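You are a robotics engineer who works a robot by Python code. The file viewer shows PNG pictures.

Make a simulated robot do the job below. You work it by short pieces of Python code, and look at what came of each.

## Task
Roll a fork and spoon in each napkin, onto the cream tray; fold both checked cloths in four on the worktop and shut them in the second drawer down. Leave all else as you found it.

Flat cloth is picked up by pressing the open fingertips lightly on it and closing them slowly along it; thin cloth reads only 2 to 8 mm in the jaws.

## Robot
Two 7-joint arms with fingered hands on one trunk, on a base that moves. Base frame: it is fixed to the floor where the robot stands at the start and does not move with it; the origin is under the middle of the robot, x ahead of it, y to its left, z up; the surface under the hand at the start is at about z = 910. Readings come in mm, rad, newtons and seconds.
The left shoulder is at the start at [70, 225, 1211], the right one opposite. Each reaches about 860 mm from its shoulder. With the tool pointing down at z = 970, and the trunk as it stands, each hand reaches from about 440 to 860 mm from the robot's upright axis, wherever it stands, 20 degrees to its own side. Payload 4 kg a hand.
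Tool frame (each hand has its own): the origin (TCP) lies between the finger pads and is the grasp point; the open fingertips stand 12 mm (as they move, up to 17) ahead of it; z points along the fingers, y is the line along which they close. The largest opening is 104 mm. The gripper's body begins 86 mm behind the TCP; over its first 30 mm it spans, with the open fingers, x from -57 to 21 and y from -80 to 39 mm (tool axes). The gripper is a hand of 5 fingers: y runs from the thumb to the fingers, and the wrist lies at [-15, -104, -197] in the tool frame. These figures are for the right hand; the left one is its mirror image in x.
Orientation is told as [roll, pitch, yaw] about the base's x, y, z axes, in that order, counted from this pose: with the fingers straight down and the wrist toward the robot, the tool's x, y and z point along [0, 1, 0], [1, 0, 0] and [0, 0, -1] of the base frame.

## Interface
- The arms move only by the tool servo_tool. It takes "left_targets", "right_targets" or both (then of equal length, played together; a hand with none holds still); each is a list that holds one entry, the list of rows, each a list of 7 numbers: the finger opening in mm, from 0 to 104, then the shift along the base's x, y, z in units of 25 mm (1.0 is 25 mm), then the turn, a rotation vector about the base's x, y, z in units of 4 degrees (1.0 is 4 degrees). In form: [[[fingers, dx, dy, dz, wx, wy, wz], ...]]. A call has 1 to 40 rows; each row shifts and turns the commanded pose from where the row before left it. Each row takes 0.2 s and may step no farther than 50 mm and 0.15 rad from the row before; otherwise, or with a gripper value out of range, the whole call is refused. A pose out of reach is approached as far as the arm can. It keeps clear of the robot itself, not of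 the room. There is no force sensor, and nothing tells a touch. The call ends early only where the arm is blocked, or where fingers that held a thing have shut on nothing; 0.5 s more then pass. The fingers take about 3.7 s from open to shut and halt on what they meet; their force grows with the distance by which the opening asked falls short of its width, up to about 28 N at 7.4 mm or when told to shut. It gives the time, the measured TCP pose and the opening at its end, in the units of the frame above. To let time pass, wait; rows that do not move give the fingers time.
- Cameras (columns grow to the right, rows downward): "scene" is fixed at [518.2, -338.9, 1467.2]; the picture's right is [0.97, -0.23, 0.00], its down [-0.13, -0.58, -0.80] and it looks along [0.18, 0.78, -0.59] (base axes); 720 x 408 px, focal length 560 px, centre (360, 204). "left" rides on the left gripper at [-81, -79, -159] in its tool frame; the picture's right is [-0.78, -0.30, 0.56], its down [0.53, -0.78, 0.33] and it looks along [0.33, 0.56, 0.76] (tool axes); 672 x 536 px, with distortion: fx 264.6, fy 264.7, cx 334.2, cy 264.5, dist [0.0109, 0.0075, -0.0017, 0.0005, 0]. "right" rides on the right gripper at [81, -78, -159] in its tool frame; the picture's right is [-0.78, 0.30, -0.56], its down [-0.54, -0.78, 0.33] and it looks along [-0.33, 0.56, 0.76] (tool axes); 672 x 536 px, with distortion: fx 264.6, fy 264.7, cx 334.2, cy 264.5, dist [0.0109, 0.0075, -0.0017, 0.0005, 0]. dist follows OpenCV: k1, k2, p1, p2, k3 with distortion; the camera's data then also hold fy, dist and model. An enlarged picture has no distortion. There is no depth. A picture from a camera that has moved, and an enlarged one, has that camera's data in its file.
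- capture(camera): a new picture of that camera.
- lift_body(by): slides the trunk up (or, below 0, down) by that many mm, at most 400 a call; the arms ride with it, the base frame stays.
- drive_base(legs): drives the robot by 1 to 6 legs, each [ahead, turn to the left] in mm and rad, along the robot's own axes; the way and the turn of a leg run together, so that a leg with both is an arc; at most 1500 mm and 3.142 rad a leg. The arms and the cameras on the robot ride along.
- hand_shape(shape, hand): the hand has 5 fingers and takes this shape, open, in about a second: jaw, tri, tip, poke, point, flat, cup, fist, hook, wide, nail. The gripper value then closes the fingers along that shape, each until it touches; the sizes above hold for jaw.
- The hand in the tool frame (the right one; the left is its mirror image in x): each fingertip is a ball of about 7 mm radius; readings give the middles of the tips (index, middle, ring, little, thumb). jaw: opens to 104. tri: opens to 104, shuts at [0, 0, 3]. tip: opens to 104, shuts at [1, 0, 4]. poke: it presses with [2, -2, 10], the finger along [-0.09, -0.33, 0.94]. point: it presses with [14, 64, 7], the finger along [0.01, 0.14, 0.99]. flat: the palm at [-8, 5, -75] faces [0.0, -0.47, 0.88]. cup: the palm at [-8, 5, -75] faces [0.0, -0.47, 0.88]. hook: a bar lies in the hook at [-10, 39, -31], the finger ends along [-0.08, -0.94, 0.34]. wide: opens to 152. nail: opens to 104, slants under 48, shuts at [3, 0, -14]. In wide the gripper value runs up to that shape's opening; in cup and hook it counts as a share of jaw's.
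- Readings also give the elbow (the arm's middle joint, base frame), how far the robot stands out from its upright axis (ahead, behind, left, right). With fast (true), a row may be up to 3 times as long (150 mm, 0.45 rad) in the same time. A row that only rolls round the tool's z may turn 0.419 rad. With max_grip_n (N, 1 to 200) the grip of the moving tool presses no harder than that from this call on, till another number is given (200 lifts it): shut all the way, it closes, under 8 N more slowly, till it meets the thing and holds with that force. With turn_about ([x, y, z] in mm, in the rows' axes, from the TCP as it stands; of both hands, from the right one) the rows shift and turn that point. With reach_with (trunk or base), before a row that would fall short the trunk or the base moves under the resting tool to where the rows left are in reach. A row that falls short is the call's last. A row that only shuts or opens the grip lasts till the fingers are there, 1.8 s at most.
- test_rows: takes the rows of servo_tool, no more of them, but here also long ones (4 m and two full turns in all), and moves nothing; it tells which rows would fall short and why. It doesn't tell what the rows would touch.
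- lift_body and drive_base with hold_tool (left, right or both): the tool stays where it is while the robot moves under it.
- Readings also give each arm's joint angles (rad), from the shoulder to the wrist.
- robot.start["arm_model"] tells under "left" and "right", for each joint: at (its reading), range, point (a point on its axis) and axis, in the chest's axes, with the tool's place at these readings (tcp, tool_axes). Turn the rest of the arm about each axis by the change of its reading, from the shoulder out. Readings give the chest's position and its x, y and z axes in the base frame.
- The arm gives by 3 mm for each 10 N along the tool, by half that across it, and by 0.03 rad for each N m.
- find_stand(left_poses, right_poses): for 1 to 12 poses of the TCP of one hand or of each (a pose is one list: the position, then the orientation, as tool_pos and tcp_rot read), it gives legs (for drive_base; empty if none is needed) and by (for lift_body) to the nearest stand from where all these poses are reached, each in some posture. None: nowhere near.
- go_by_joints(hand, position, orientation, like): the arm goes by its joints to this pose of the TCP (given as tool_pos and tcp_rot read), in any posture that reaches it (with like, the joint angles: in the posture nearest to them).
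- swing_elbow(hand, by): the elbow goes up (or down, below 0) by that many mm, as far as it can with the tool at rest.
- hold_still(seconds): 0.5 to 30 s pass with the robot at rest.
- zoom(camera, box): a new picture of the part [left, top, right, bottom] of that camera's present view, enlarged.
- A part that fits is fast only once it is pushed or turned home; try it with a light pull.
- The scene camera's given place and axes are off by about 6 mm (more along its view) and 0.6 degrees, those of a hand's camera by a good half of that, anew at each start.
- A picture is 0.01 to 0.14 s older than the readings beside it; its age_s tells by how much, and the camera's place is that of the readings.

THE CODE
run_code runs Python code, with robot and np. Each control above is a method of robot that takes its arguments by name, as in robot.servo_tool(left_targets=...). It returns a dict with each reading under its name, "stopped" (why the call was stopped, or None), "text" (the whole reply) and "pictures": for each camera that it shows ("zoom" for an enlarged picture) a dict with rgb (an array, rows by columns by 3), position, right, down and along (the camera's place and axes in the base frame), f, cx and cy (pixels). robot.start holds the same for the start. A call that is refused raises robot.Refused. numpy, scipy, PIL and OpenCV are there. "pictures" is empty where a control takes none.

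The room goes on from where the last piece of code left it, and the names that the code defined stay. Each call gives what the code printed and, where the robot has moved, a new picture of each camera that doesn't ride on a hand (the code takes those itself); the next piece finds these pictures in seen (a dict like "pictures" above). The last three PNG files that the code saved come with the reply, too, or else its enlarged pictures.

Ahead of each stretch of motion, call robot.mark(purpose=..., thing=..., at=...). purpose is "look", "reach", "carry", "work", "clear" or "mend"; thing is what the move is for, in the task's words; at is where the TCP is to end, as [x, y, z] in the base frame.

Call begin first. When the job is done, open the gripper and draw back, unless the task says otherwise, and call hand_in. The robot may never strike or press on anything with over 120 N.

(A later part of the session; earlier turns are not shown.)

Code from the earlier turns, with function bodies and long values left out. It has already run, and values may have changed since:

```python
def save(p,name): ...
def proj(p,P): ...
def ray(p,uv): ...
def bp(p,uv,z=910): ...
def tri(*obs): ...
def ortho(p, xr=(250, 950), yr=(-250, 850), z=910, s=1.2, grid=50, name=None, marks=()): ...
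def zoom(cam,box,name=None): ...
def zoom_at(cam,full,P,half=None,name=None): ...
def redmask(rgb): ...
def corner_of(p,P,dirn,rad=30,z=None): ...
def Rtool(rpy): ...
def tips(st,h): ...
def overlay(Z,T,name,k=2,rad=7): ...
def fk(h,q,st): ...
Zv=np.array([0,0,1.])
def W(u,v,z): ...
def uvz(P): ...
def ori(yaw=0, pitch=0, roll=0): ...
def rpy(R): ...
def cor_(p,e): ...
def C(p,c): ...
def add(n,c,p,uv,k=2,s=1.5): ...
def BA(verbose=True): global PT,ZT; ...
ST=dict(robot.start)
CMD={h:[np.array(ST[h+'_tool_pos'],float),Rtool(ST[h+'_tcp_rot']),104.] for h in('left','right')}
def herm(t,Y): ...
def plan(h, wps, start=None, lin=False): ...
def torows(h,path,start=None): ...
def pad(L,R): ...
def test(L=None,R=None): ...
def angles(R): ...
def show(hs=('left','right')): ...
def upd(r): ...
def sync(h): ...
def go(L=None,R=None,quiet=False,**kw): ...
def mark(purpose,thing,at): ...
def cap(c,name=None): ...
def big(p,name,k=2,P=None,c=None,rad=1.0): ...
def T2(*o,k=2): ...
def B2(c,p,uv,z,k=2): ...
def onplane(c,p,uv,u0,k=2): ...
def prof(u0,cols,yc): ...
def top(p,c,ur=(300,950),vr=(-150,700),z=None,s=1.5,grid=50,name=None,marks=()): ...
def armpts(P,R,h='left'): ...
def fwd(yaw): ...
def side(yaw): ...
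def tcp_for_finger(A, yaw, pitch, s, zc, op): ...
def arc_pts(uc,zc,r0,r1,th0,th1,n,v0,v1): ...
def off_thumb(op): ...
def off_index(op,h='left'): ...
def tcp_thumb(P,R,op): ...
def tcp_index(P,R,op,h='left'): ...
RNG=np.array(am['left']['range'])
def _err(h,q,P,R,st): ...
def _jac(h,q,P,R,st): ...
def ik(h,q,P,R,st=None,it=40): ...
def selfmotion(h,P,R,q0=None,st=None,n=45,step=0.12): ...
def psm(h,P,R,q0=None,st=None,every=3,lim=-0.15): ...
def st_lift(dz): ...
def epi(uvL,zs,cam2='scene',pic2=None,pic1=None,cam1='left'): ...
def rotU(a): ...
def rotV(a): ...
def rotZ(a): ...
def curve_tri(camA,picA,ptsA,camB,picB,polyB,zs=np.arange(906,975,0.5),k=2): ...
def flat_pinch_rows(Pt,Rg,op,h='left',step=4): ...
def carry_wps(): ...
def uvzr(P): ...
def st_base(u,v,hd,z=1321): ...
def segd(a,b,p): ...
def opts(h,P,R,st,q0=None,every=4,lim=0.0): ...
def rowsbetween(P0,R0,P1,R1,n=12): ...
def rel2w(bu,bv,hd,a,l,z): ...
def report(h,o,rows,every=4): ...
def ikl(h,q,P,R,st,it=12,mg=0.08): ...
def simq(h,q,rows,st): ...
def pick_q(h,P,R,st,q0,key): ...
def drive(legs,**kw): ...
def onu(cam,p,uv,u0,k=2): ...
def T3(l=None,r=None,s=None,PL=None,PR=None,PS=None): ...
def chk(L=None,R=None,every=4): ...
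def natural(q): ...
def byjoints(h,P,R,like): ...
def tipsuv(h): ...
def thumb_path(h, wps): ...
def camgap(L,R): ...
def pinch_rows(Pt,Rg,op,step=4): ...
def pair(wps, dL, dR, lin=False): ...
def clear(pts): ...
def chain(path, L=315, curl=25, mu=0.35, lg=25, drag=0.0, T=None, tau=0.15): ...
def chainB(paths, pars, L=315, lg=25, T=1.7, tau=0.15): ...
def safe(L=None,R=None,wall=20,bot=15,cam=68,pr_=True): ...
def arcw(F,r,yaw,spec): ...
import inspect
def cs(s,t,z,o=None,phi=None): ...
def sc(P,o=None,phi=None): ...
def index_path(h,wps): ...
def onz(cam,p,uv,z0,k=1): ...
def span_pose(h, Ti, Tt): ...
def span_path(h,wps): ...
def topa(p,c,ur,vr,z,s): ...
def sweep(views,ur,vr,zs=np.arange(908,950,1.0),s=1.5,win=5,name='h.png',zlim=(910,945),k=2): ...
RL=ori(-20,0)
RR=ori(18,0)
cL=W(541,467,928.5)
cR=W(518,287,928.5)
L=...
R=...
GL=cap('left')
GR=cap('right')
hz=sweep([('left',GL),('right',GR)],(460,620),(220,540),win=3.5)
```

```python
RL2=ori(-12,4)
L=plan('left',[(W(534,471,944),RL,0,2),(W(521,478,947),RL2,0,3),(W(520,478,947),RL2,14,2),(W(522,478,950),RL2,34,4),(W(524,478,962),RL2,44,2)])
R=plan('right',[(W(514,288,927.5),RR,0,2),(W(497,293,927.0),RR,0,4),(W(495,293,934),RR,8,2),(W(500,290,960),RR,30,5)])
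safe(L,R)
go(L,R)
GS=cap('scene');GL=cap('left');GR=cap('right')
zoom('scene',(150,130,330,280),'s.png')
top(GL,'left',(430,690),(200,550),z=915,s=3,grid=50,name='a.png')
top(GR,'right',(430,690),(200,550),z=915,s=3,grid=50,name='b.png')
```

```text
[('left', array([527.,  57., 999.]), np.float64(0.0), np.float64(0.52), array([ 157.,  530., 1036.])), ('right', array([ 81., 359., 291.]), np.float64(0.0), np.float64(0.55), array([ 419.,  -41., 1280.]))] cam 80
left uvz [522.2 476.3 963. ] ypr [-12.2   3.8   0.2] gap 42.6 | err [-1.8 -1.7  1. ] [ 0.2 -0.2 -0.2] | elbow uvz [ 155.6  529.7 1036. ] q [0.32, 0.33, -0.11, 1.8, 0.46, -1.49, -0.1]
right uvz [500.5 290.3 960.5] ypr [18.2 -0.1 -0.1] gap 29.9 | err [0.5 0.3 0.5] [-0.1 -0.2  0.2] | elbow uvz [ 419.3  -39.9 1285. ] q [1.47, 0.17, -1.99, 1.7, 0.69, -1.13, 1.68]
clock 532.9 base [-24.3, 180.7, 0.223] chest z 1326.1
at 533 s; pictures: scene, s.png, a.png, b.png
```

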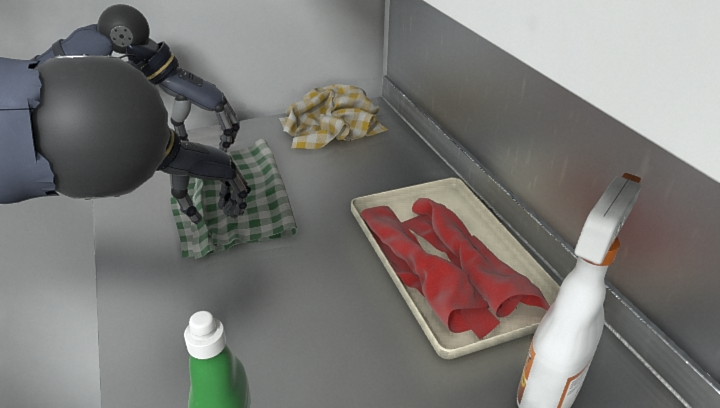

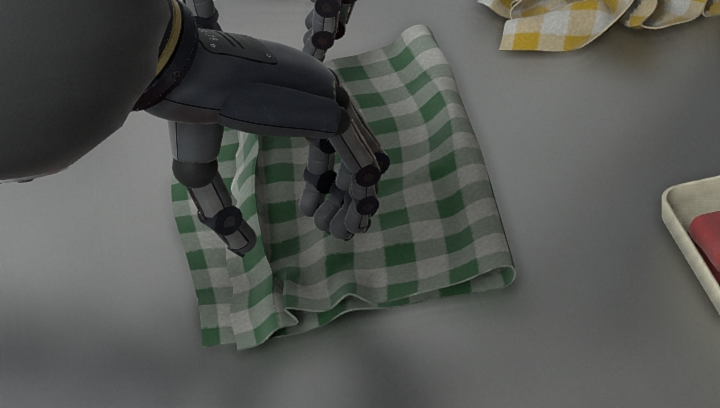

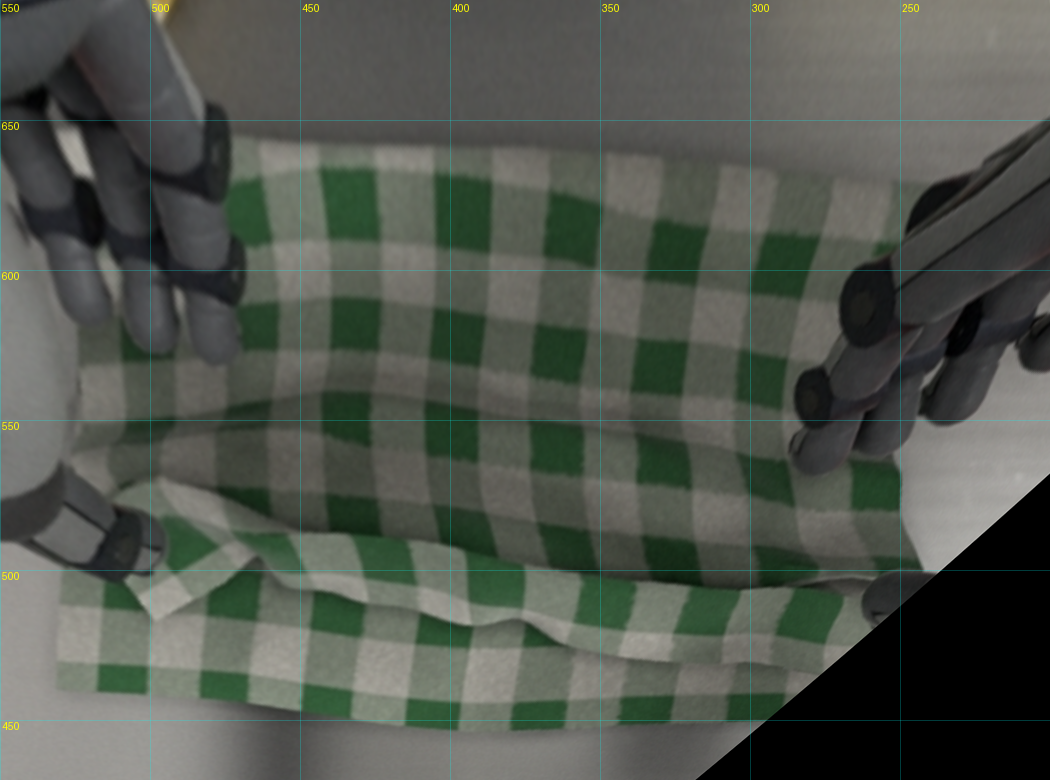

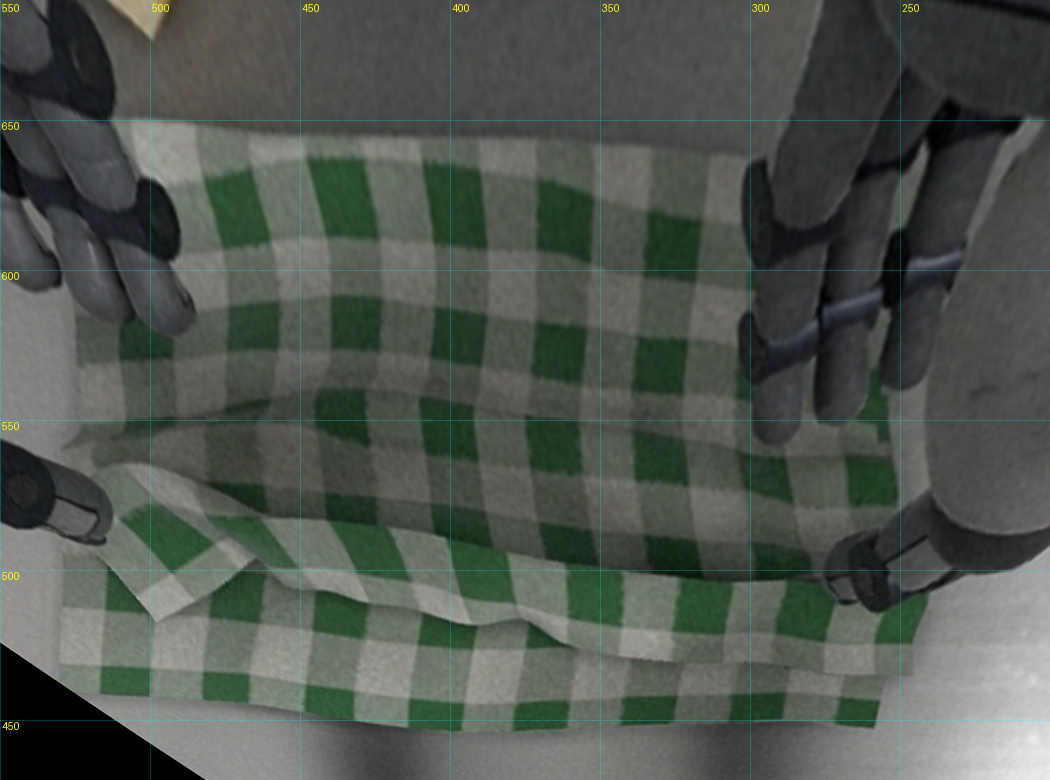

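```python
L=span_path('left',[((566,470,936),(499,494,938),3),((566,470,916.6),(499,494,917.0),3),((566,470,916.6),(498.5,494.5,917.0),1),((566,470,916.6),(470,519,917.0),9)])
R=span_path('right',[((548,298,936),(480,286,936),3),((552,298,916.9),(479,286,917.4),3),((552,298,916.9),(478.5,286,917.4),1),((552,298,916.9),(457,293,917.4),9)])
print([round(x[2]) for x in L],[round(x[2]) for x in R],angles(L[-1][1]),angles(R[-1][1]),angles(R[6][1]))
safe(L,R)
```

```text
[47, 53, 56, 56, 56, 56, 57, 58, 62, 67, 73, 78, 84, 88, 91, 93] [35, 46, 54, 56, 58, 59, 59, 60, 63, 65, 69, 72, 75, 78, 79, 80] [-23.8  -0.4  -0. ] [-0.6 -0.4 -0. ] [ 4.7 -0.5 -0. ]
Traceback (most recent call last):
  File "code233", line 4, in <module>
    safe(L,R)
    ~~~~^^^^^
  File "code206", line 9, in safe
    cg=camgap(a or [CMD['left']]*n,b or [CMD['right']]*n); assert cg>=cam,cg
                                                                  ^^^^^^^
AssertionError: 64.02536037641487
at 533 s; pictures: none, as the robot has not moved
```

```python
R=span_path('right',[((548,291,936),(480,276,936),3),((552,291,916.9),(479,276,917.4),3),((552,291,916.9),(478.5,276,917.4),1),((552,291,916.9),(457,283,917.4),9)])
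safe(L,R)
mark('mend','green checked cloth',L[-1][0])
go(L,R)
GS=cap('scene');GL=cap('left');GR=cap('right')
zoom('scene',(150,130,330,280),'s.png')
top(GL,'left',(420,690),(200,560),z=915,s=3,grid=50,name='a.png')
top(GR,'right',(420,690),(200,560),z=915,s=3,grid=50,name='b.png')
print(tipsuv('left'),tipsuv('right'))
```

```text
[('left', array([532.,  39., 999.]), np.float64(0.0), np.float64(0.55), array([ 129.,  551., 1036.])), ('right', array([ 80., 339., 280.]), np.float64(0.0), np.float64(0.49), array([ 412.,  -15., 1248.]))] cam 76
left uvz [517.4 495.6 922.8] ypr [-23.8  -0.6   0.2] gap 96.1 | err [-2.3 -1.5  2.4] [ 0.2 -0.3  0. ] | elbow uvz [ 127.7  548.3 1035. ] q [0.24, 0.4, -0.06, 1.7, 0.67, -1.3, -0.39]
right uvz [504.  284.6 924.2] ypr [ 1.7 -0.4 -0.1] gap 73.6 | err [-1.   0.6  3.5] [-0.1 -0.1  0.5] | elbow uvz [ 412.3  -15.8 1248. ] q [1.36, 0.09, -1.97, 1.59, 0.65, -1.3, 1.89]
clock 536.5 base [-24.3, 180.7, 0.223] chest z 1326.0
[[565.  467.3 919.2]
 [572.  484.2 918.8]
 [577.3 499.4 922.4]
 [581.9 514.1 940.1]
 [465.4 517.9 919.9]] [[542.1 292.6 920.4]
 [549.1 276.4 920.2]
 [545.  257.2 924.3]
 [548.1 243.1 936.4]
 [462.8 283.  919.4]]
at 537 s; pictures: scene, s.png, a.png, b.png
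```

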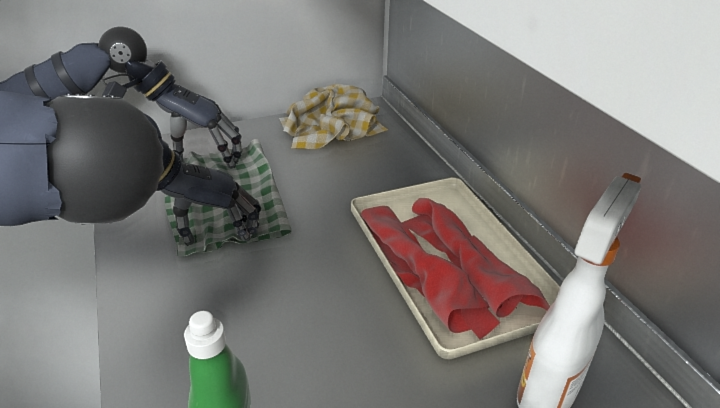

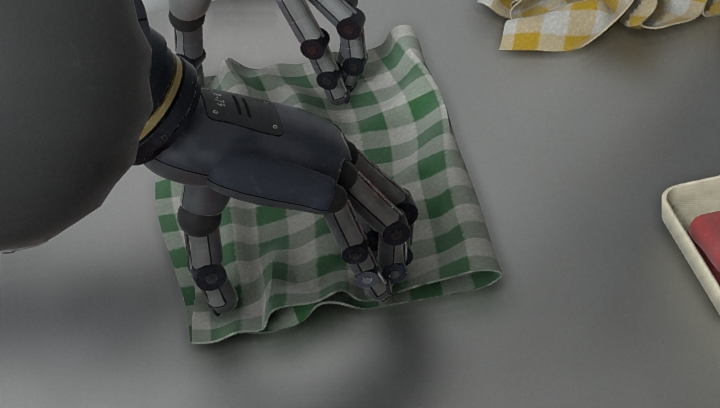

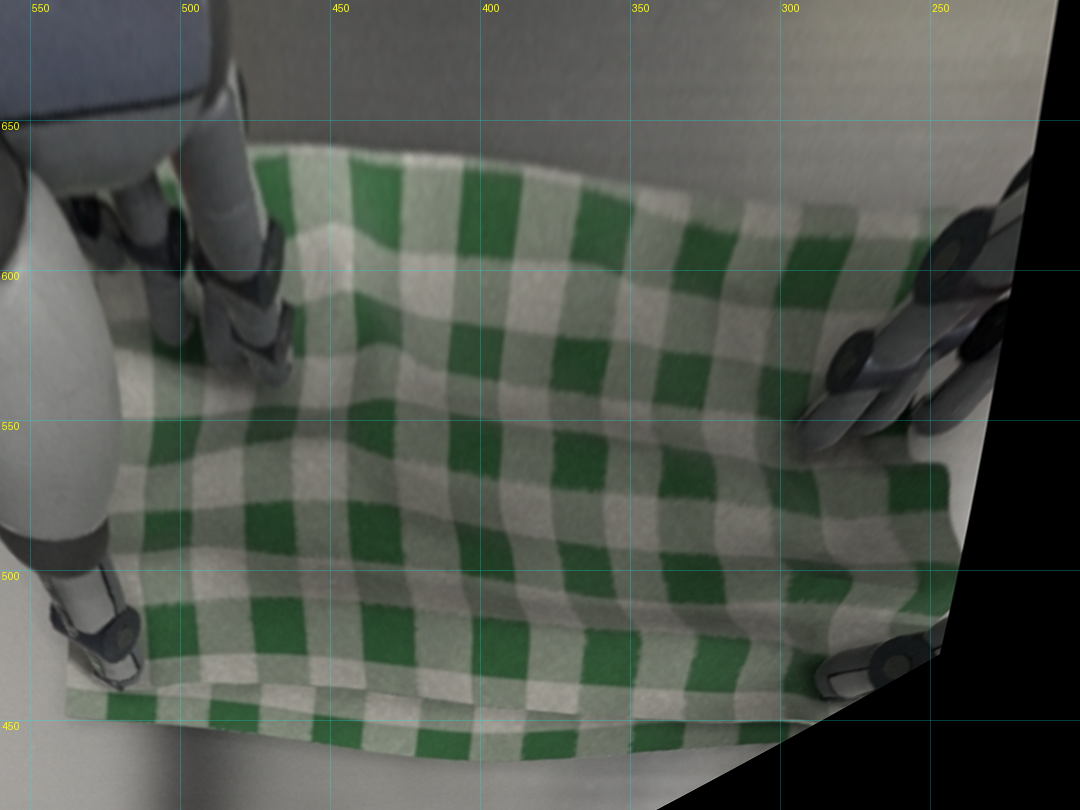

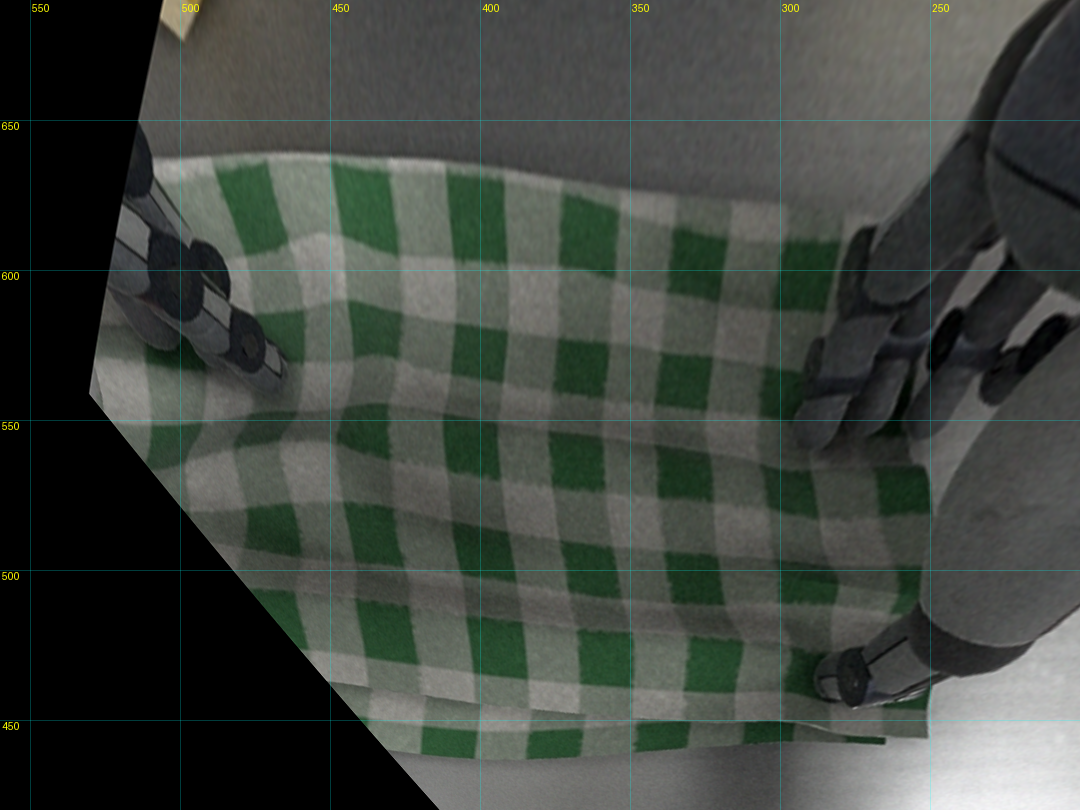

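```python
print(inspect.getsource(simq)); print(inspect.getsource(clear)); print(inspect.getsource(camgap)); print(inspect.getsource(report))
L=plan('left',[(CMD['left'][0]+Zv*22,None,94,2),(W(440,505,1020),ori(-18,0),44,10)])
R=plan('right',[(CMD['right'][0]+Zv*22,None,80,2),(W(537,390,958),ori(86,0),96,14)])
R2=plan('right',[(W(537,390,921),ori(86,-0.5),96,3),(W(520,232,921),ori(10,-0.5),96,16)],start=R[-1])
safe(L,R); chk(L,R+R2,3)
```

```text
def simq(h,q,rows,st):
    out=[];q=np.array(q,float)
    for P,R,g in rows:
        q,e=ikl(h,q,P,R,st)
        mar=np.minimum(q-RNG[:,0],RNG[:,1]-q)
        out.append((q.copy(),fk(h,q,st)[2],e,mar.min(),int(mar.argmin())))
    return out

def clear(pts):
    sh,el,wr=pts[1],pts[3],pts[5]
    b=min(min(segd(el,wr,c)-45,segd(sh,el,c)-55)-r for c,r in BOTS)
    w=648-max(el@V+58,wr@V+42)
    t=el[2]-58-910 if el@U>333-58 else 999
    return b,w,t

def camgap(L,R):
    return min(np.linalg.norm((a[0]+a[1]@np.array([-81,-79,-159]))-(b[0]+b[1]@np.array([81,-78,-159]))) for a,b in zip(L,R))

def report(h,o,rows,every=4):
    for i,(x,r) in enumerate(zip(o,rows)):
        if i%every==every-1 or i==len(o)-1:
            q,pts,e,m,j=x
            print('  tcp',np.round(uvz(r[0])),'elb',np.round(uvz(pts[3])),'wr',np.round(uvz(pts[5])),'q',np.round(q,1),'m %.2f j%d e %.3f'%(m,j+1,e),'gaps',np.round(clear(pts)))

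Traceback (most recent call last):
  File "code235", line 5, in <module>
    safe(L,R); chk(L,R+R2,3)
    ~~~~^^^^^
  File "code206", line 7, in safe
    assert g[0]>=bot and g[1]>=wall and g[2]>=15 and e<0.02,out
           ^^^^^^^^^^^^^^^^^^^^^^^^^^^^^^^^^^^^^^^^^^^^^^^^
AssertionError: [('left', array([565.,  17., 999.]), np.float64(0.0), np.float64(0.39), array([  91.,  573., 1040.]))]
at 537 s; pictures: none, as the robot has not moved
```

```python
for P,yw,pt in (((440,505,1020),0,0),((470,510,1030),0,5),((450,500,1040),10,10),((470,520,1020),10,0)):
    L=plan('left',[(CMD['left'][0]+Zv*22,None,94,2),(W(*P),ori(yw,pt),44,10)])
    print(P,yw,pt); chk(L,None,12)
chk(None,R+R2,3)
```

```text
(440, 505, 1020) 0 0
left
  tcp [ 440.  505. 1020.] elb [  92.  546. 1027.] wr [ 335.  520. 1217.] q [ 0.1  0.4  0.1  2.2  0.4 -1.6  0.1] m 0.31 j4 e 0.000 gaps [562.  44. 999.]
(470, 510, 1030) 0 5
left
  tcp [ 470.  510. 1030.] elb [ 142.  553. 1042.] wr [ 383.  525. 1236.] q [ 0.3  0.4 -0.   2.1  0.4 -1.7  0.1] m 0.26 j6 e 0.000 gaps [564.  37. 999.]
(450, 500, 1040) 10 10
left
  tcp [ 450.  500. 1040.] elb [ 155.  542. 1042.] wr [ 380.  503. 1252.] q [ 0.3  0.4 -0.   2.1  0.3 -1.9  0.3] m 0.08 j6 e 0.000 gaps [549.  48. 999.]
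(470, 520, 1020) 10 0
left
  tcp [ 470.  520. 1020.] elb [ 119.  535. 1027.] wr [ 364.  517. 1217.] q [ 0.2  0.3  0.   2.1  0.3 -1.7  0.2] m 0.35 j6 e 0.000 gaps [554.  55. 999.]
right
  tcp [506. 286. 945.] elb [ 414.  -20. 1261.] wr [ 401.  266. 1142.] q [ 1.4  0.1 -2.   1.6  0.7 -1.3  1.9] m 0.51 j2 e 0.000 gaps [ 89. 340. 293.]
  tcp [511. 305. 951.] elb [ 416.  -26. 1274.] wr [ 416.  258. 1148.] q [ 1.4  0.1 -2.   1.6  0.7 -1.1  1.6] m 0.53 j2 e 0.000 gaps [ 97. 348. 306.]
  tcp [521. 337. 955.] elb [ 419.  -21. 1292.] wr [ 455.  254. 1152.] q [ 1.5  0.1 -2.   1.5  0.8 -0.7  1.2] m 0.51 j2 e 0.000 gaps [114. 352. 324.]
  tcp [531. 369. 957.] elb [ 417.   10. 1306.] wr [ 507.  266. 1154.] q [ 1.5  0.  -2.1  1.3  1.6 -0.4  0.2] m 0.41 j2 e 0.000 gaps [141. 340. 338.]
  tcp [537. 388. 958.] elb [ 409.   23. 1261.] wr [ 542.  283. 1155.] q [ 1.4 -0.  -1.9  1.   1.9 -0.6 -0.5] m 0.38 j2 e 0.000 gaps [113. 323. 293.]
  tcp [537. 390. 931.] elb [ 402.   31. 1238.] wr [ 545.  283. 1127.] q [ 1.3 -0.  -1.9  0.9  1.9 -0.6 -0.6] m 0.35 j2 e 0.000 gaps [104. 323. 270.]
  tcp [536. 383. 921.] elb [ 404.   24. 1239.] wr [ 538.  276. 1117.] q [ 1.3 -0.  -1.9  1.   1.9 -0.6 -0.5] m 0.38 j2 e 0.000 gaps [ 99. 330. 271.]
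  tcp [533. 353. 921.] elb [ 416.   11. 1295.] wr [ 508.  249. 1117.] q [ 1.5  0.  -2.2  1.2  1.6 -0.3  0.2] m 0.35 j3 e 0.000 gaps [132. 357. 327.]
  tcp [528. 311. 921.] elb [ 419.  -31. 1290.] wr [ 469.  222. 1117.] q [ 1.5  0.1 -2.1  1.5  0.8 -0.5  1.2] m 0.42 j3 e 0.000 gaps [109. 384. 322.]
  tcp [524. 269. 921.] elb [ 415.  -63. 1270.] wr [ 437.  206. 1117.] q [ 1.4  0.2 -2.1  1.6  0.6 -0.9  1.5] m 0.51 j3 e 0.000 gaps [ 83. 400. 302.]
  tcp [521. 239. 921.] elb [ 412.  -75. 1261.] wr [ 421.  200. 1117.] q [ 1.4  0.3 -2.   1.7  0.6 -1.1  1.7] m 0.54 j3 e 0.000 gaps [ 74. 406. 293.]
  tcp [520. 232. 921.] elb [ 411.  -77. 1260.] wr [ 418.  199. 1117.] q [ 1.4  0.3 -2.   1.7  0.6 -1.1  1.8] m 0.55 j3 e 0.000 gaps [ 73. 407. 292.]
at 537 s; pictures: none, as the robot has not moved
```

```python
L=plan('left',[(CMD['left'][0]+Zv*22,None,94,2),(W(465,520,1020),ori(10,0),44,12)])
R=plan('right',[(CMD['right'][0]+Zv*22,None,80,2),(W(537,390,958),ori(86,0),96,16)])
safe(L,R)
mark('reach','green checked cloth',W(537,390,921))
go(L,R)
GS=cap('scene');GL=cap('left');GR=cap('right')
zoom('scene',(150,130,330,280),'s.png')
top(GL,'left',(400,690),(200,580),z=915,s=3,grid=50,name='a.png')
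top(GR,'right',(400,690),(200,580),z=915,s=3,grid=50,name='b.png')
```

```text
[('left', array([554.,  36., 999.]), np.float64(0.0), np.float64(0.34), array([ 115.,  535., 1026.])), ('right', array([ 83., 321., 284.]), np.float64(0.0), np.float64(0.37), array([ 408.,   25., 1258.]))] cam 91
left uvz [ 463.4  519.2 1021. ] ypr [10.1 -0.2  0.2] gap 43.7 | err [-1.6 -0.8  1. ] [ 0.2 -0.1  0.1] | elbow uvz [ 114.1  535.9 1027. ] q [0.19, 0.35, 0.03, 2.14, 0.28, -1.66, 0.22]
right uvz [537.7 390.8 958.3] ypr [86.4 -0.3 -0.1] gap 96.1 | err [0.7 0.8 0.3] [ 0.3 -0.1  0.4] | elbow uvz [ 407.    22.2 1247. ] q [1.34, -0.02, -1.78, 1.0, 1.82, -0.68, -0.55]
clock 541.1 base [-24.3, 180.7, 0.223] chest z 1326.6
at 541 s; pictures: scene, s.png, a.png, b.png
```

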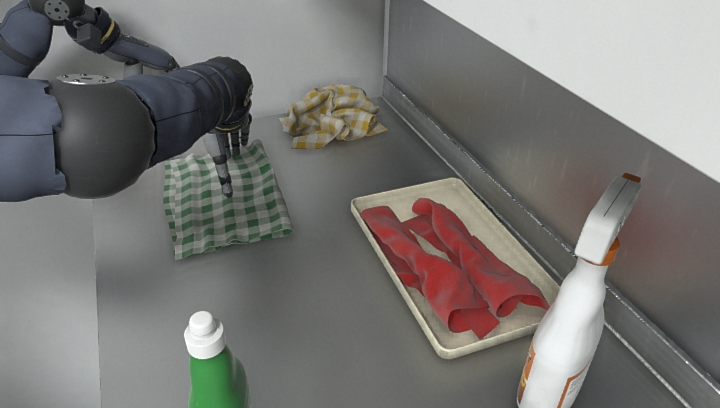

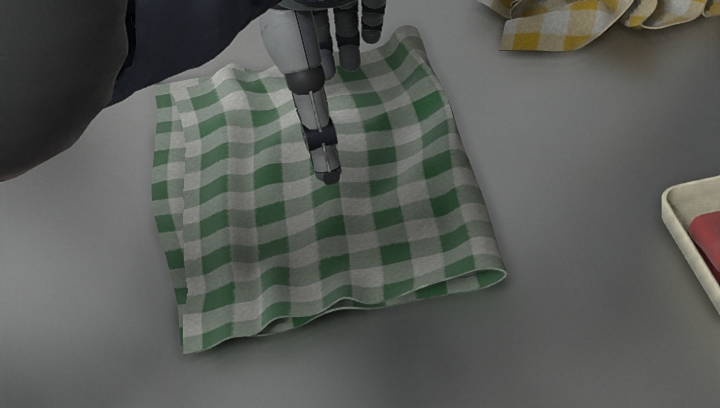

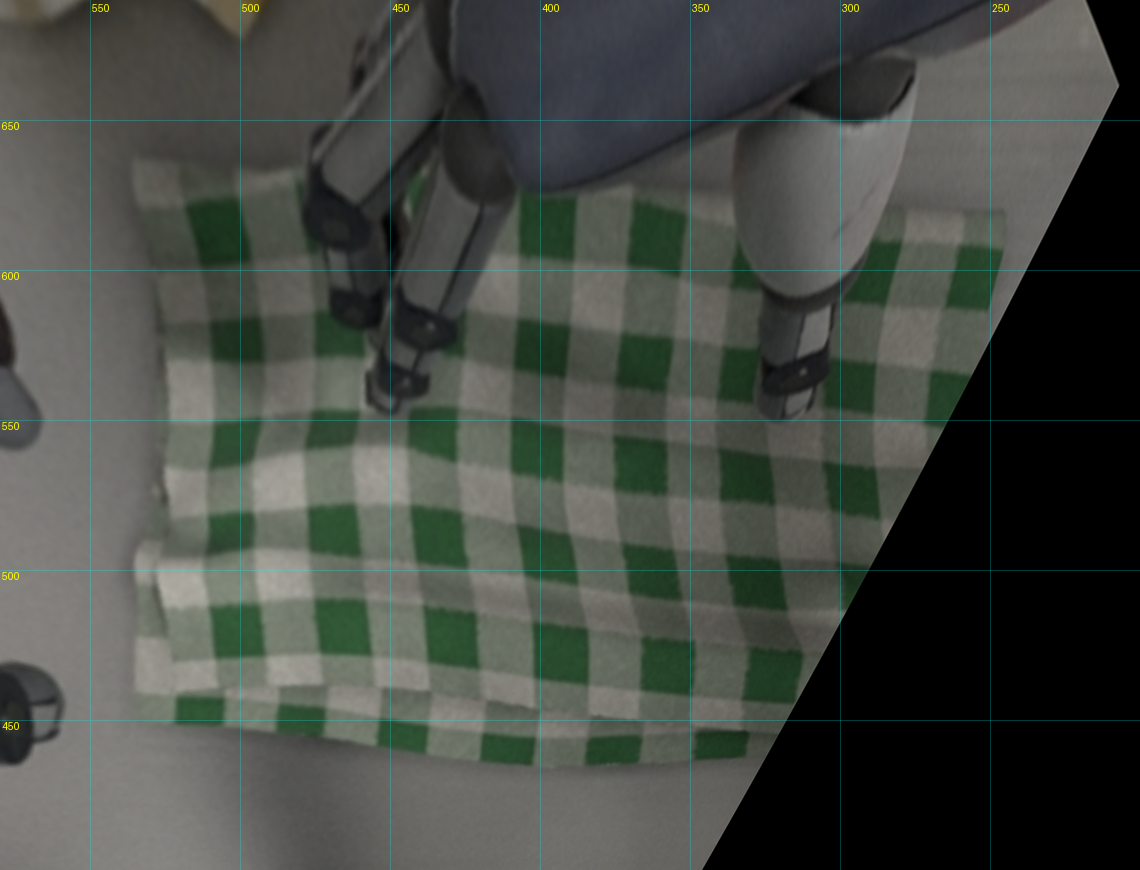

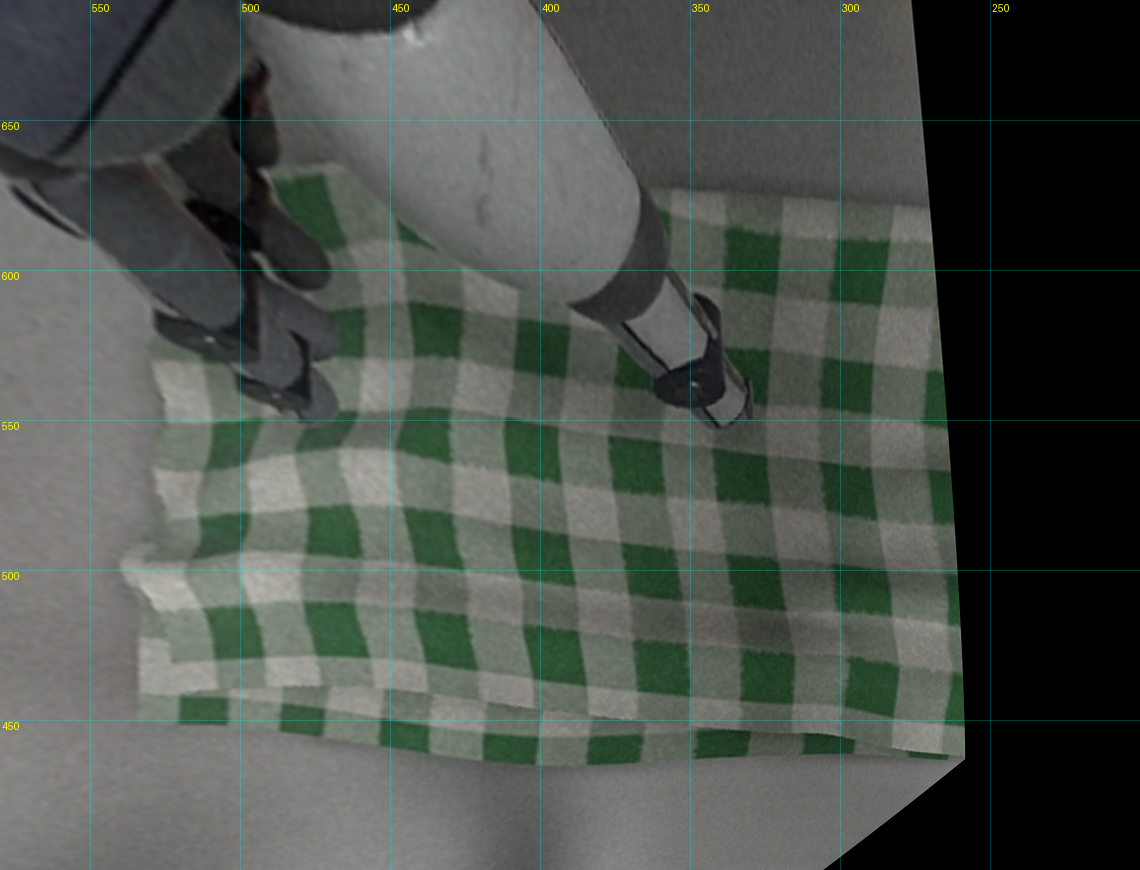

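```python
YL,YR=-93,87
Lh=plan('left',[(W(455,470,1000),ori(-45,0),58,8),(W(470,391.5,958),ori(YL,0),62,8),(W(470,391.5,921),None,62,2),(W(470,391.5,1075),None,0,5),(W(470,260,1075),None,0,4),(W(470,55,935),None,0,5)])
Rh=plan('right',[(W(600,391.5,958),ori(YR,0),62,16),(W(600,391.5,921),None,62,2),(W(600,391.5,1075),None,0,5),(W(600,260,1075),None,0,4),(W(600,55,935),None,0,5)])
chk(Lh,Rh,2); print(camgap(Lh,Rh)); print(RNG)
```

```text
left
  tcp [ 464.  515. 1018.] elb [ 111.  543. 1029.] wr [ 359.  523. 1215.] q [ 0.2  0.4  0.   2.1  0.4 -1.6  0.1] m 0.37 j6 e 0.000 gaps [560.  47. 999.]
  tcp [ 461.  503. 1013.] elb [ 106.  559. 1035.] wr [ 361.  537. 1211.] q [ 0.2  0.4  0.   2.1  0.6 -1.6 -0.1] m 0.42 j4 e 0.000 gaps [572.  31. 999.]
  tcp [ 458.  486. 1007.] elb [ 108.  575. 1044.] wr [ 374.  550. 1204.] q [ 0.2  0.5  0.   2.   0.8 -1.6 -0.3] m 0.45 j6 e 0.000 gaps [581.  15. 999.]
  tcp [ 455.  470. 1000.] elb [ 119.  584. 1052.] wr [ 392.  555. 1197.] q [ 0.2  0.5 -0.   1.9  1.  -1.6 -0.5] m 0.44 j6 e 0.000 gaps [582.   6. 999.]
  tcp [456. 449. 993.] elb [ 138.  585. 1058.] wr [ 417.  547. 1190.] q [ 0.3  0.5 -0.1  1.9  1.1 -1.6 -0.7] m 0.40 j6 e 0.000 gaps [571.   5. 999.]
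  tcp [462. 423. 985.] elb [ 166.  578. 1065.] wr [ 450.  528. 1182.] q [ 0.4  0.5 -0.2  1.7  1.2 -1.7 -0.9] m 0.34 j6 e 0.000 gaps [549.  12. 999.]
  tcp [467. 401. 974.] elb [ 191.  567. 1071.] wr [ 478.  506. 1171.] q [ 0.5  0.5 -0.3  1.6  1.2 -1.7 -1.1] m 0.29 j6 e 0.000 gaps [526.  23. 999.]
  tcp [470. 392. 958.] elb [ 199.  560. 1071.] wr [ 490.  495. 1155.] q [ 0.5  0.4 -0.4  1.6  1.2 -1.7 -1.2] m 0.29 j6 e 0.000 gaps [512.  30. 999.]
  tcp [470. 392. 921.] elb [ 191.  555. 1064.] wr [ 490.  495. 1118.] q [ 0.5  0.4 -0.4  1.5  1.2 -1.7 -1.3] m 0.36 j6 e 0.000 gaps [506.  35. 999.]
  tcp [470. 392. 975.] elb [ 203.  561. 1075.] wr [ 490.  495. 1172.] q [ 0.5  0.4 -0.4  1.6  1.2 -1.7 -1.2] m 0.26 j6 e 0.000 gaps [516.  29. 999.]
  tcp [ 470.  392. 1059.] elb [ 233.  565. 1098.] wr [ 490.  495. 1256.] q [ 0.7  0.4 -0.3  1.7  1.3 -1.9 -1. ] m 0.12 j6 e 0.000 gaps [540.  25. 999.]
  tcp [ 470.  378. 1075.] elb [ 242.  558. 1102.] wr [ 490.  481. 1272.] q [ 0.7  0.4 -0.3  1.7  1.3 -1.9 -1. ] m 0.10 j6 e 0.000 gaps [531.  32. 999.]
  tcp [ 470.  301. 1075.] elb [ 261.  516. 1095.] wr [ 490.  405. 1272.] q [ 0.7  0.3 -0.4  1.7  1.2 -1.9 -0.8] m 0.15 j6 e 0.000 gaps [457.  74. 999.]
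  tcp [ 470.  215. 1060.] elb [ 273.  466. 1091.] wr [ 490.  319. 1258.] q [ 0.7  0.1 -0.6  1.7  1.1 -1.8 -0.8] m 0.24 j6 e 0.000 gaps [371. 124. 999.]
  tcp [470. 110. 984.] elb [ 265.  401. 1078.] wr [ 490.  213. 1181.] q [ 0.7 -0.1 -0.7  1.4  0.9 -1.5 -0.8] m 0.34 j2 e 0.000 gaps [250. 189. 999.]
  tcp [470.  55. 935.] elb [ 261.  361. 1080.] wr [ 490.  159. 1132.] q [ 0.7 -0.2 -0.8  1.2  0.8 -1.4 -0.9] m 0.22 j2 e 0.000 gaps [182. 229. 999.]
right
  tcp [540. 390. 958.] elb [ 407.   23. 1247.] wr [ 547.  285. 1155.] q [ 1.3 -0.  -1.8  1.   1.8 -0.7 -0.6] m 0.38 j2 e 0.000 gaps [103. 321. 279.]
  tcp [547. 390. 958.] elb [ 406.   27. 1245.] wr [ 555.  285. 1155.] q [ 1.3 -0.  -1.8  0.9  1.8 -0.7 -0.6] m 0.37 j2 e 0.000 gaps [105. 321. 277.]
  tcp [557. 390. 958.] elb [ 403.   34. 1241.] wr [ 565.  285. 1155.] q [ 1.3 -0.1 -1.7  0.9  1.9 -0.7 -0.7] m 0.35 j2 e 0.000 gaps [108. 321. 273.]
  tcp [569. 391. 958.] elb [ 400.   44. 1238.] wr [ 577.  286. 1155.] q [ 1.3 -0.1 -1.7  0.8  1.9 -0.8 -0.7] m 0.32 j2 e 0.000 gaps [114. 320. 270.]
  tcp [580. 391. 958.] elb [ 396.   56. 1236.] wr [ 589.  286. 1155.] q [ 1.3 -0.1 -1.7  0.7  1.9 -0.8 -0.8] m 0.28 j2 e 0.000 gaps [123. 320. 268.]
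  tcp [590. 391. 958.] elb [ 392.   69. 1235.] wr [ 599.  286. 1155.] q [ 1.3 -0.2 -1.6  0.6  1.9 -0.8 -0.9] m 0.24 j2 e 0.000 gaps [134. 320. 267.]
  tcp [597. 391. 958.] elb [ 387.   81. 1234.] wr [ 607.  286. 1155.] q [ 1.3 -0.2 -1.6  0.5  2.  -0.9 -1. ] m 0.20 j2 e 0.000 gaps [144. 320. 266.]
  tcp [600. 392. 958.] elb [ 385.   87. 1234.] wr [ 610.  286. 1155.] q [ 1.3 -0.2 -1.6  0.5  2.  -0.9 -1. ] m 0.18 j2 e 0.000 gaps [149. 320. 266.]
  tcp [600. 392. 921.] elb [ 372.  103. 1219.] wr [ 607.  279. 1118.] q [ 1.2 -0.3 -1.7  0.3  2.1 -0.8 -1.1] m 0.13 j2 e 0.045 gaps [160. 327. 251.]
  tcp [600. 392. 975.] elb [ 393.   77. 1250.] wr [ 610.  286. 1172.] q [ 1.3 -0.2 -1.7  0.5  2.1 -0.9 -0.9] m 0.21 j2 e 0.000 gaps [148. 320. 282.]
  tcp [ 600.  392. 1059.] elb [ 409.   53. 1302.] wr [ 610.  286. 1256.] q [ 1.5 -0.1 -1.7  0.7  2.1 -0.9 -0.8] m 0.29 j2 e 0.000 gaps [162. 320. 334.]
  tcp [ 600.  378. 1075.] elb [ 415.   34. 1313.] wr [ 610.  273. 1272.] q [ 1.5 -0.1 -1.7  0.8  2.1 -0.9 -0.7] m 0.35 j2 e 0.000 gaps [159. 333. 345.]
  tcp [ 600.  301. 1075.] elb [ 422.  -47. 1321.] wr [ 610.  196. 1272.] q [ 1.6  0.2 -1.7  1.1  2.1 -0.9 -0.7] m 0.60 j2 e 0.000 gaps [133. 410. 353.]
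  tcp [ 600.  215. 1060.] elb [ 410. -121. 1315.] wr [ 610.  110. 1258.] q [ 1.5  0.4 -1.8  1.3  2.1 -0.9 -0.8] m 0.80 j5 e 0.000 gaps [118. 496. 347.]
  tcp [600. 110. 984.] elb [ 381. -184. 1275.] wr [ 610.    5. 1182.] q [ 1.4  0.6 -1.7  1.3  2.1 -0.9 -1.1] m 0.77 j5 e 0.000 gaps [ 50. 601. 307.]
  tcp [600.  55. 935.] elb [ 365. -202. 1248.] wr [ 610.  -50. 1132.] q [ 1.3  0.7 -1.7  1.2  2.1 -0.9 -1.2] m 0.72 j5 e 0.000 gaps [ 19. 656. 280.]
136.1960513919265
[[-1.2  3. ]
 [-0.4  2.6]
 [-2.6  2.6]
 [ 0.   2.5]
 [-2.9  2.9]
 [-2.   2. ]
 [-3.   3. ]]
at 541 s; pictures: none, as the robot has not moved
```

```python
Lh=plan('left',[(W(560,490,1010),ori(-35,0),58,8),(W(600,391.5,958),ori(YL,0),62,8),(W(600,391.5,921),None,62,2),(W(600,391.5,1065),None,0,5),(W(600,300,1030),None,0,2),(W(600,205,932),None,0,3)])
Rh=plan('right',[(W(470,391.5,958),ori(YR,0),62,6),(None,None,None,10),(W(470,391.5,921),None,62,2),(W(470,391.5,1065),None,0,5),(W(470,300,1030),None,0,2),(W(470,205,932),None,0,3)])
chk(Lh,Rh,2); print(camgap(Lh,Rh))
```

```text
left
  tcp [ 477.  517. 1019.] elb [ 123.  541. 1031.] wr [ 371.  522. 1216.] q [ 0.2  0.4  0.   2.1  0.3 -1.6  0.2] m 0.37 j6 e 0.000 gaps [558.  49. 999.]
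  tcp [ 505.  510. 1017.] elb [ 144.  551. 1042.] wr [ 402.  536. 1214.] q [ 0.3  0.4 -0.   2.   0.5 -1.6 -0. ] m 0.44 j6 e 0.000 gaps [567.  39. 999.]
  tcp [ 536.  500. 1014.] elb [ 174.  560. 1058.] wr [ 444.  551. 1211.] q [ 0.4  0.4 -0.1  1.8  0.7 -1.5 -0.2] m 0.49 j6 e 0.000 gaps [577.  30. 999.]
  tcp [ 560.  490. 1010.] elb [ 202.  564. 1075.] wr [ 483.  562. 1207.] q [ 0.5  0.4 -0.1  1.6  0.8 -1.5 -0.5] m 0.50 j6 e 0.000 gaps [583.  26. 999.]
  tcp [ 575.  469. 1004.] elb [ 230.  559. 1092.] wr [ 521.  560. 1201.] q [ 0.6  0.4 -0.2  1.4  1.  -1.5 -0.8] m 0.47 j6 e 0.000 gaps [577.  31. 999.]
  tcp [588. 436. 993.] elb [ 266.  542. 1114.] wr [ 567.  539. 1190.] q [ 0.8  0.3 -0.3  1.2  1.1 -1.6 -1.1] m 0.41 j6 e 0.000 gaps [557.  48. 999.]
  tcp [597. 405. 977.] elb [ 297.  518. 1136.] wr [ 605.  510. 1174.] q [ 0.9  0.3 -0.4  1.   1.1 -1.6 -1.4] m 0.36 j6 e 0.000 gaps [530.  72. 168.]
  tcp [600. 392. 958.] elb [ 310.  502. 1146.] wr [ 620.  495. 1155.] q [ 0.9  0.2 -0.4  0.8  1.1 -1.6 -1.5] m 0.37 j6 e 0.000 gaps [514.  88. 178.]
  tcp [600. 392. 921.] elb [ 311.  494. 1143.] wr [ 620.  495. 1118.] q [ 0.9  0.2 -0.4  0.7  1.1 -1.6 -1.6] m 0.44 j6 e 0.000 gaps [507.  96. 175.]
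  tcp [600. 392. 972.] elb [ 311.  505. 1148.] wr [ 620.  495. 1169.] q [ 0.9  0.2 -0.4  0.9  1.1 -1.7 -1.5] m 0.34 j6 e 0.000 gaps [517.  85. 180.]
  tcp [ 600.  392. 1050.] elb [ 321.  513. 1168.] wr [ 620.  495. 1247.] q [ 1.   0.2 -0.4  1.   1.2 -1.8 -1.3] m 0.21 j6 e 0.000 gaps [532.  77. 200.]
  tcp [ 600.  355. 1053.] elb [ 324.  495. 1164.] wr [ 620.  459. 1250.] q [ 1.   0.2 -0.4  1.   1.1 -1.8 -1.3] m 0.23 j6 e 0.000 gaps [507.  95. 196.]
  tcp [600. 259. 995.] elb [ 323.  440. 1146.] wr [ 620.  362. 1192.] q [ 0.9  0.  -0.5  0.9  1.  -1.6 -1.3] m 0.41 j6 e 0.000 gaps [415. 150. 178.]
  tcp [600. 205. 932.] elb [ 324.  399. 1145.] wr [ 620.  309. 1129.] q [ 0.9 -0.1 -0.5  0.7  1.  -1.4 -1.4] m 0.30 j2 e 0.000 gaps [354. 191. 177.]
right
  tcp [520. 390. 958.] elb [ 410.   15. 1253.] wr [ 528.  285. 1155.] q [ 1.4  0.  -1.8  1.1  1.8 -0.6 -0.4] m 0.41 j2 e 0.000 gaps [102. 321. 285.]
  tcp [487. 391. 958.] elb [ 414.    7. 1265.] wr [ 496.  286. 1155.] q [ 1.4  0.  -1.9  1.2  1.7 -0.6 -0.3] m 0.43 j2 e 0.000 gaps [106. 320. 297.]
  tcp [470. 392. 958.] elb [ 415.    6. 1271.] wr [ 480.  286. 1155.] q [ 1.4  0.  -1.9  1.3  1.6 -0.6 -0.2] m 0.43 j2 e 0.000 gaps [110. 320. 303.]
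  tcp [470. 392. 958.] elb [ 415.    6. 1271.] wr [ 480.  286. 1155.] q [ 1.4  0.  -1.9  1.3  1.6 -0.6 -0.2] m 0.43 j2 e 0.000 gaps [110. 320. 303.]
  tcp [470. 392. 958.] elb [ 415.    6. 1271.] wr [ 480.  286. 1155.] q [ 1.4  0.  -1.9  1.3  1.6 -0.6 -0.2] m 0.43 j2 e 0.000 gaps [110. 320. 303.]
  tcp [470. 392. 958.] elb [ 415.    6. 1271.] wr [ 480.  286. 1155.] q [ 1.4  0.  -1.9  1.3  1.6 -0.6 -0.2] m 0.43 j2 e 0.000 gaps [110. 320. 303.]
  tcp [470. 392. 958.] elb [ 415.    6. 1271.] wr [ 480.  286. 1155.] q [ 1.4  0.  -1.9  1.3  1.6 -0.6 -0.2] m 0.43 j2 e 0.000 gaps [110. 320. 303.]
  tcp [470. 392. 958.] elb [ 415.    6. 1271.] wr [ 480.  286. 1155.] q [ 1.4  0.  -1.9  1.3  1.6 -0.6 -0.2] m 0.43 j2 e 0.000 gaps [110. 320. 303.]
  tcp [470. 392. 921.] elb [ 409.   12. 1247.] wr [ 480.  286. 1118.] q [ 1.3  0.  -1.9  1.2  1.6 -0.5 -0.2] m 0.41 j2 e 0.000 gaps [ 96. 320. 279.]
  tcp [470. 392. 972.] elb [ 417.    3. 1280.] wr [ 480.  286. 1169.] q [ 1.5  0.  -1.9  1.3  1.6 -0.6 -0.2] m 0.44 j2 e 0.000 gaps [115. 320. 312.]
  tcp [ 470.  392. 1050.] elb [ 421.   -8. 1327.] wr [ 480.  286. 1247.] q [ 1.6  0.1 -1.8  1.4  1.7 -0.7 -0.1] m 0.48 j2 e 0.000 gaps [151. 320. 359.]
  tcp [ 470.  355. 1053.] elb [ 422.  -44. 1334.] wr [ 480.  250. 1250.] q [ 1.6  0.2 -1.9  1.5  1.7 -0.7 -0.1] m 0.59 j2 e 0.000 gaps [146. 356. 366.]
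  tcp [470. 259. 995.] elb [ 408. -126. 1308.] wr [ 480.  153. 1192.] q [ 1.5  0.4 -1.9  1.7  1.6 -0.6 -0.2] m 0.63 j3 e 0.000 gaps [ 97. 453. 340.]
  tcp [470. 205. 932.] elb [ 392. -161. 1274.] wr [ 480.  100. 1129.] q [ 1.4  0.5 -2.   1.7  1.6 -0.5 -0.4] m 0.58 j3 e 0.000 gaps [ 39. 506. 306.]
129.81162443481796
at 541 s; pictures: none, as the robot has not moved
```

```python
src=inspect.getsource(chainB).replace('def chainB(','def chainS(').replace('n=16; ds=L/n; dt=4e-4','n=10; ds=L/n; dt=2e-4')
exec(src)
paths={'slow':[(0,1060),(15,1050),(35,1035),(55,1017),(75,998),(95,978),(115,958),(135,938),(142,930)],
 'A':[(0,1060),(48,1048),(90,1022),(125,988),(155,955),(175,930)],
 'B':[(0,1065),(75,1030),(130,985),(165,950),(180,930)],
 'C':[(0,1070),(100,1015),(155,962),(180,930)],
 'D':[(0,1060),(90,1025),(150,975),(185,932)],
 'E':[(0,1055),(110,1015),(170,965),(195,932)],
 'F':[(0,1090),(60,1060),(150,1005),(200,955),(220,930)]}
pars=[(c,mu,dr,lg,ta) for c in (-30,0,15,30,50) for mu in (0.3,) for dr in (0.5,) for lg in (25,32) for ta in (0.12,0.2)]
X=chainS(list(paths.values()),pars,L=130,T=2.2)
for (k,p),x in zip(paths.items(),X):
    print(k,' '.join('%4d'%(p[-1][0]-y[-1,0]) for y in x))
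print(pars[:4])
```

```text
slow  124  125  123  124  125  125  125  126  125  125  125  126  124  124   74   79   75   77   78   79
A  124  124  123  123  125  125  125  125  125  125  125  125   50   67   45   59   70   73   58   75
B  124  124  123  123  125  125  125  125  125  125  125  125  124  124  124   73   74   74   76   76
C  124  124  123  123  125  125  125  125  125  125  125  125  124  124  124  124  122   75   77   77
D  123  123  122  122  124  124  125  125  124  124  124  124  123  123  123  123   74   73   76   76
E  123  123  122  122  124  124  125  125  124  124  124  124  123  123  123  123  121  121  119  119
F  124  124  123  123  125  125  125  125  125  125  125  125  124  124  124   55   74   71   71   57
[(-30, 0.3, 0.5, 25, 0.12), (-30, 0.3, 0.5, 25, 0.2), (-30, 0.3, 0.5, 32, 0.12), (-30, 0.3, 0.5, 32, 0.2)]
at 541 s; pictures: none, as the robot has not moved
```

```python
L=plan('left',[(W(560,490,1010),ori(-35,0),56,8),(W(602,392,955),ori(YL,-0.5),60,10)])
R=plan('right',[(W(470,391.5,955),ori(YR,-0.5),60,8),(None,None,None,10)])
safe(L,R)
mark('reach','green checked cloth',W(602,392,921))
go(L,R)
GS=cap('scene');GL=cap('left');GR=cap('right')
big(GS,'s.png',2)
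top(GL,'left',(400,690),(200,580),z=915,s=3,grid=50,name='a.png',marks=[uvz(t)[:2] for t in tips(ST,'left')]+[uvz(t)[:2] for t in tips(ST,'right')])
top(GR,'right',(400,690),(200,580),z=915,s=3,grid=50,name='b.png',marks=[uvz(t)[:2] for t in tips(ST,'left')]+[uvz(t)[:2] for t in tips(ST,'right')])
print(tipsuv('left'),tipsuv('right'))
```

```text
[('left', array([514.,  26., 153.]), np.float64(0.0), np.float64(0.35), array([ 312.,  500., 1147.])), ('right', array([101., 321., 281.]), np.float64(0.0), np.float64(0.39), array([ 415.,    4., 1268.]))] cam 132
left uvz [600.5 390.1 956. ] ypr [-93.   -0.6   0. ] gap 59.3 | err [-1.5 -1.9  1. ] [-0.1 -0.   0. ] | elbow uvz [ 310.2  501.1 1144. ] q [0.92, 0.21, -0.42, 0.81, 1.12, -1.64, -1.52]
right uvz [470.6 391.9 955. ] ypr [87.3 -0.8 -0.4] gap 61.0 | err [0.6 0.4 0. ] [ 0.3 -0.4  0.3] | elbow uvz [ 414.8    4.  1270. ] q [1.42, 0.04, -1.93, 1.32, 1.63, -0.53, -0.19]
clock 544.9 base [-24.3, 180.7, 0.223] chest z 1324.8
[[592.2 353.6 952.7]
 [609.8 352.1 952.3]
 [626.5 351.7 956. ]
 [641.6 350.  968.8]
 [602.1 427.2 952.3]] [[466.2 429.2 951.2]
 [483.3 428.2 951.3]
 [500.8 428.5 954.8]
 [513.1 425.6 966.5]
 [469.  354.2 951.7]]
at 545 s; pictures: scene, s.png, a.png, b.png
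```

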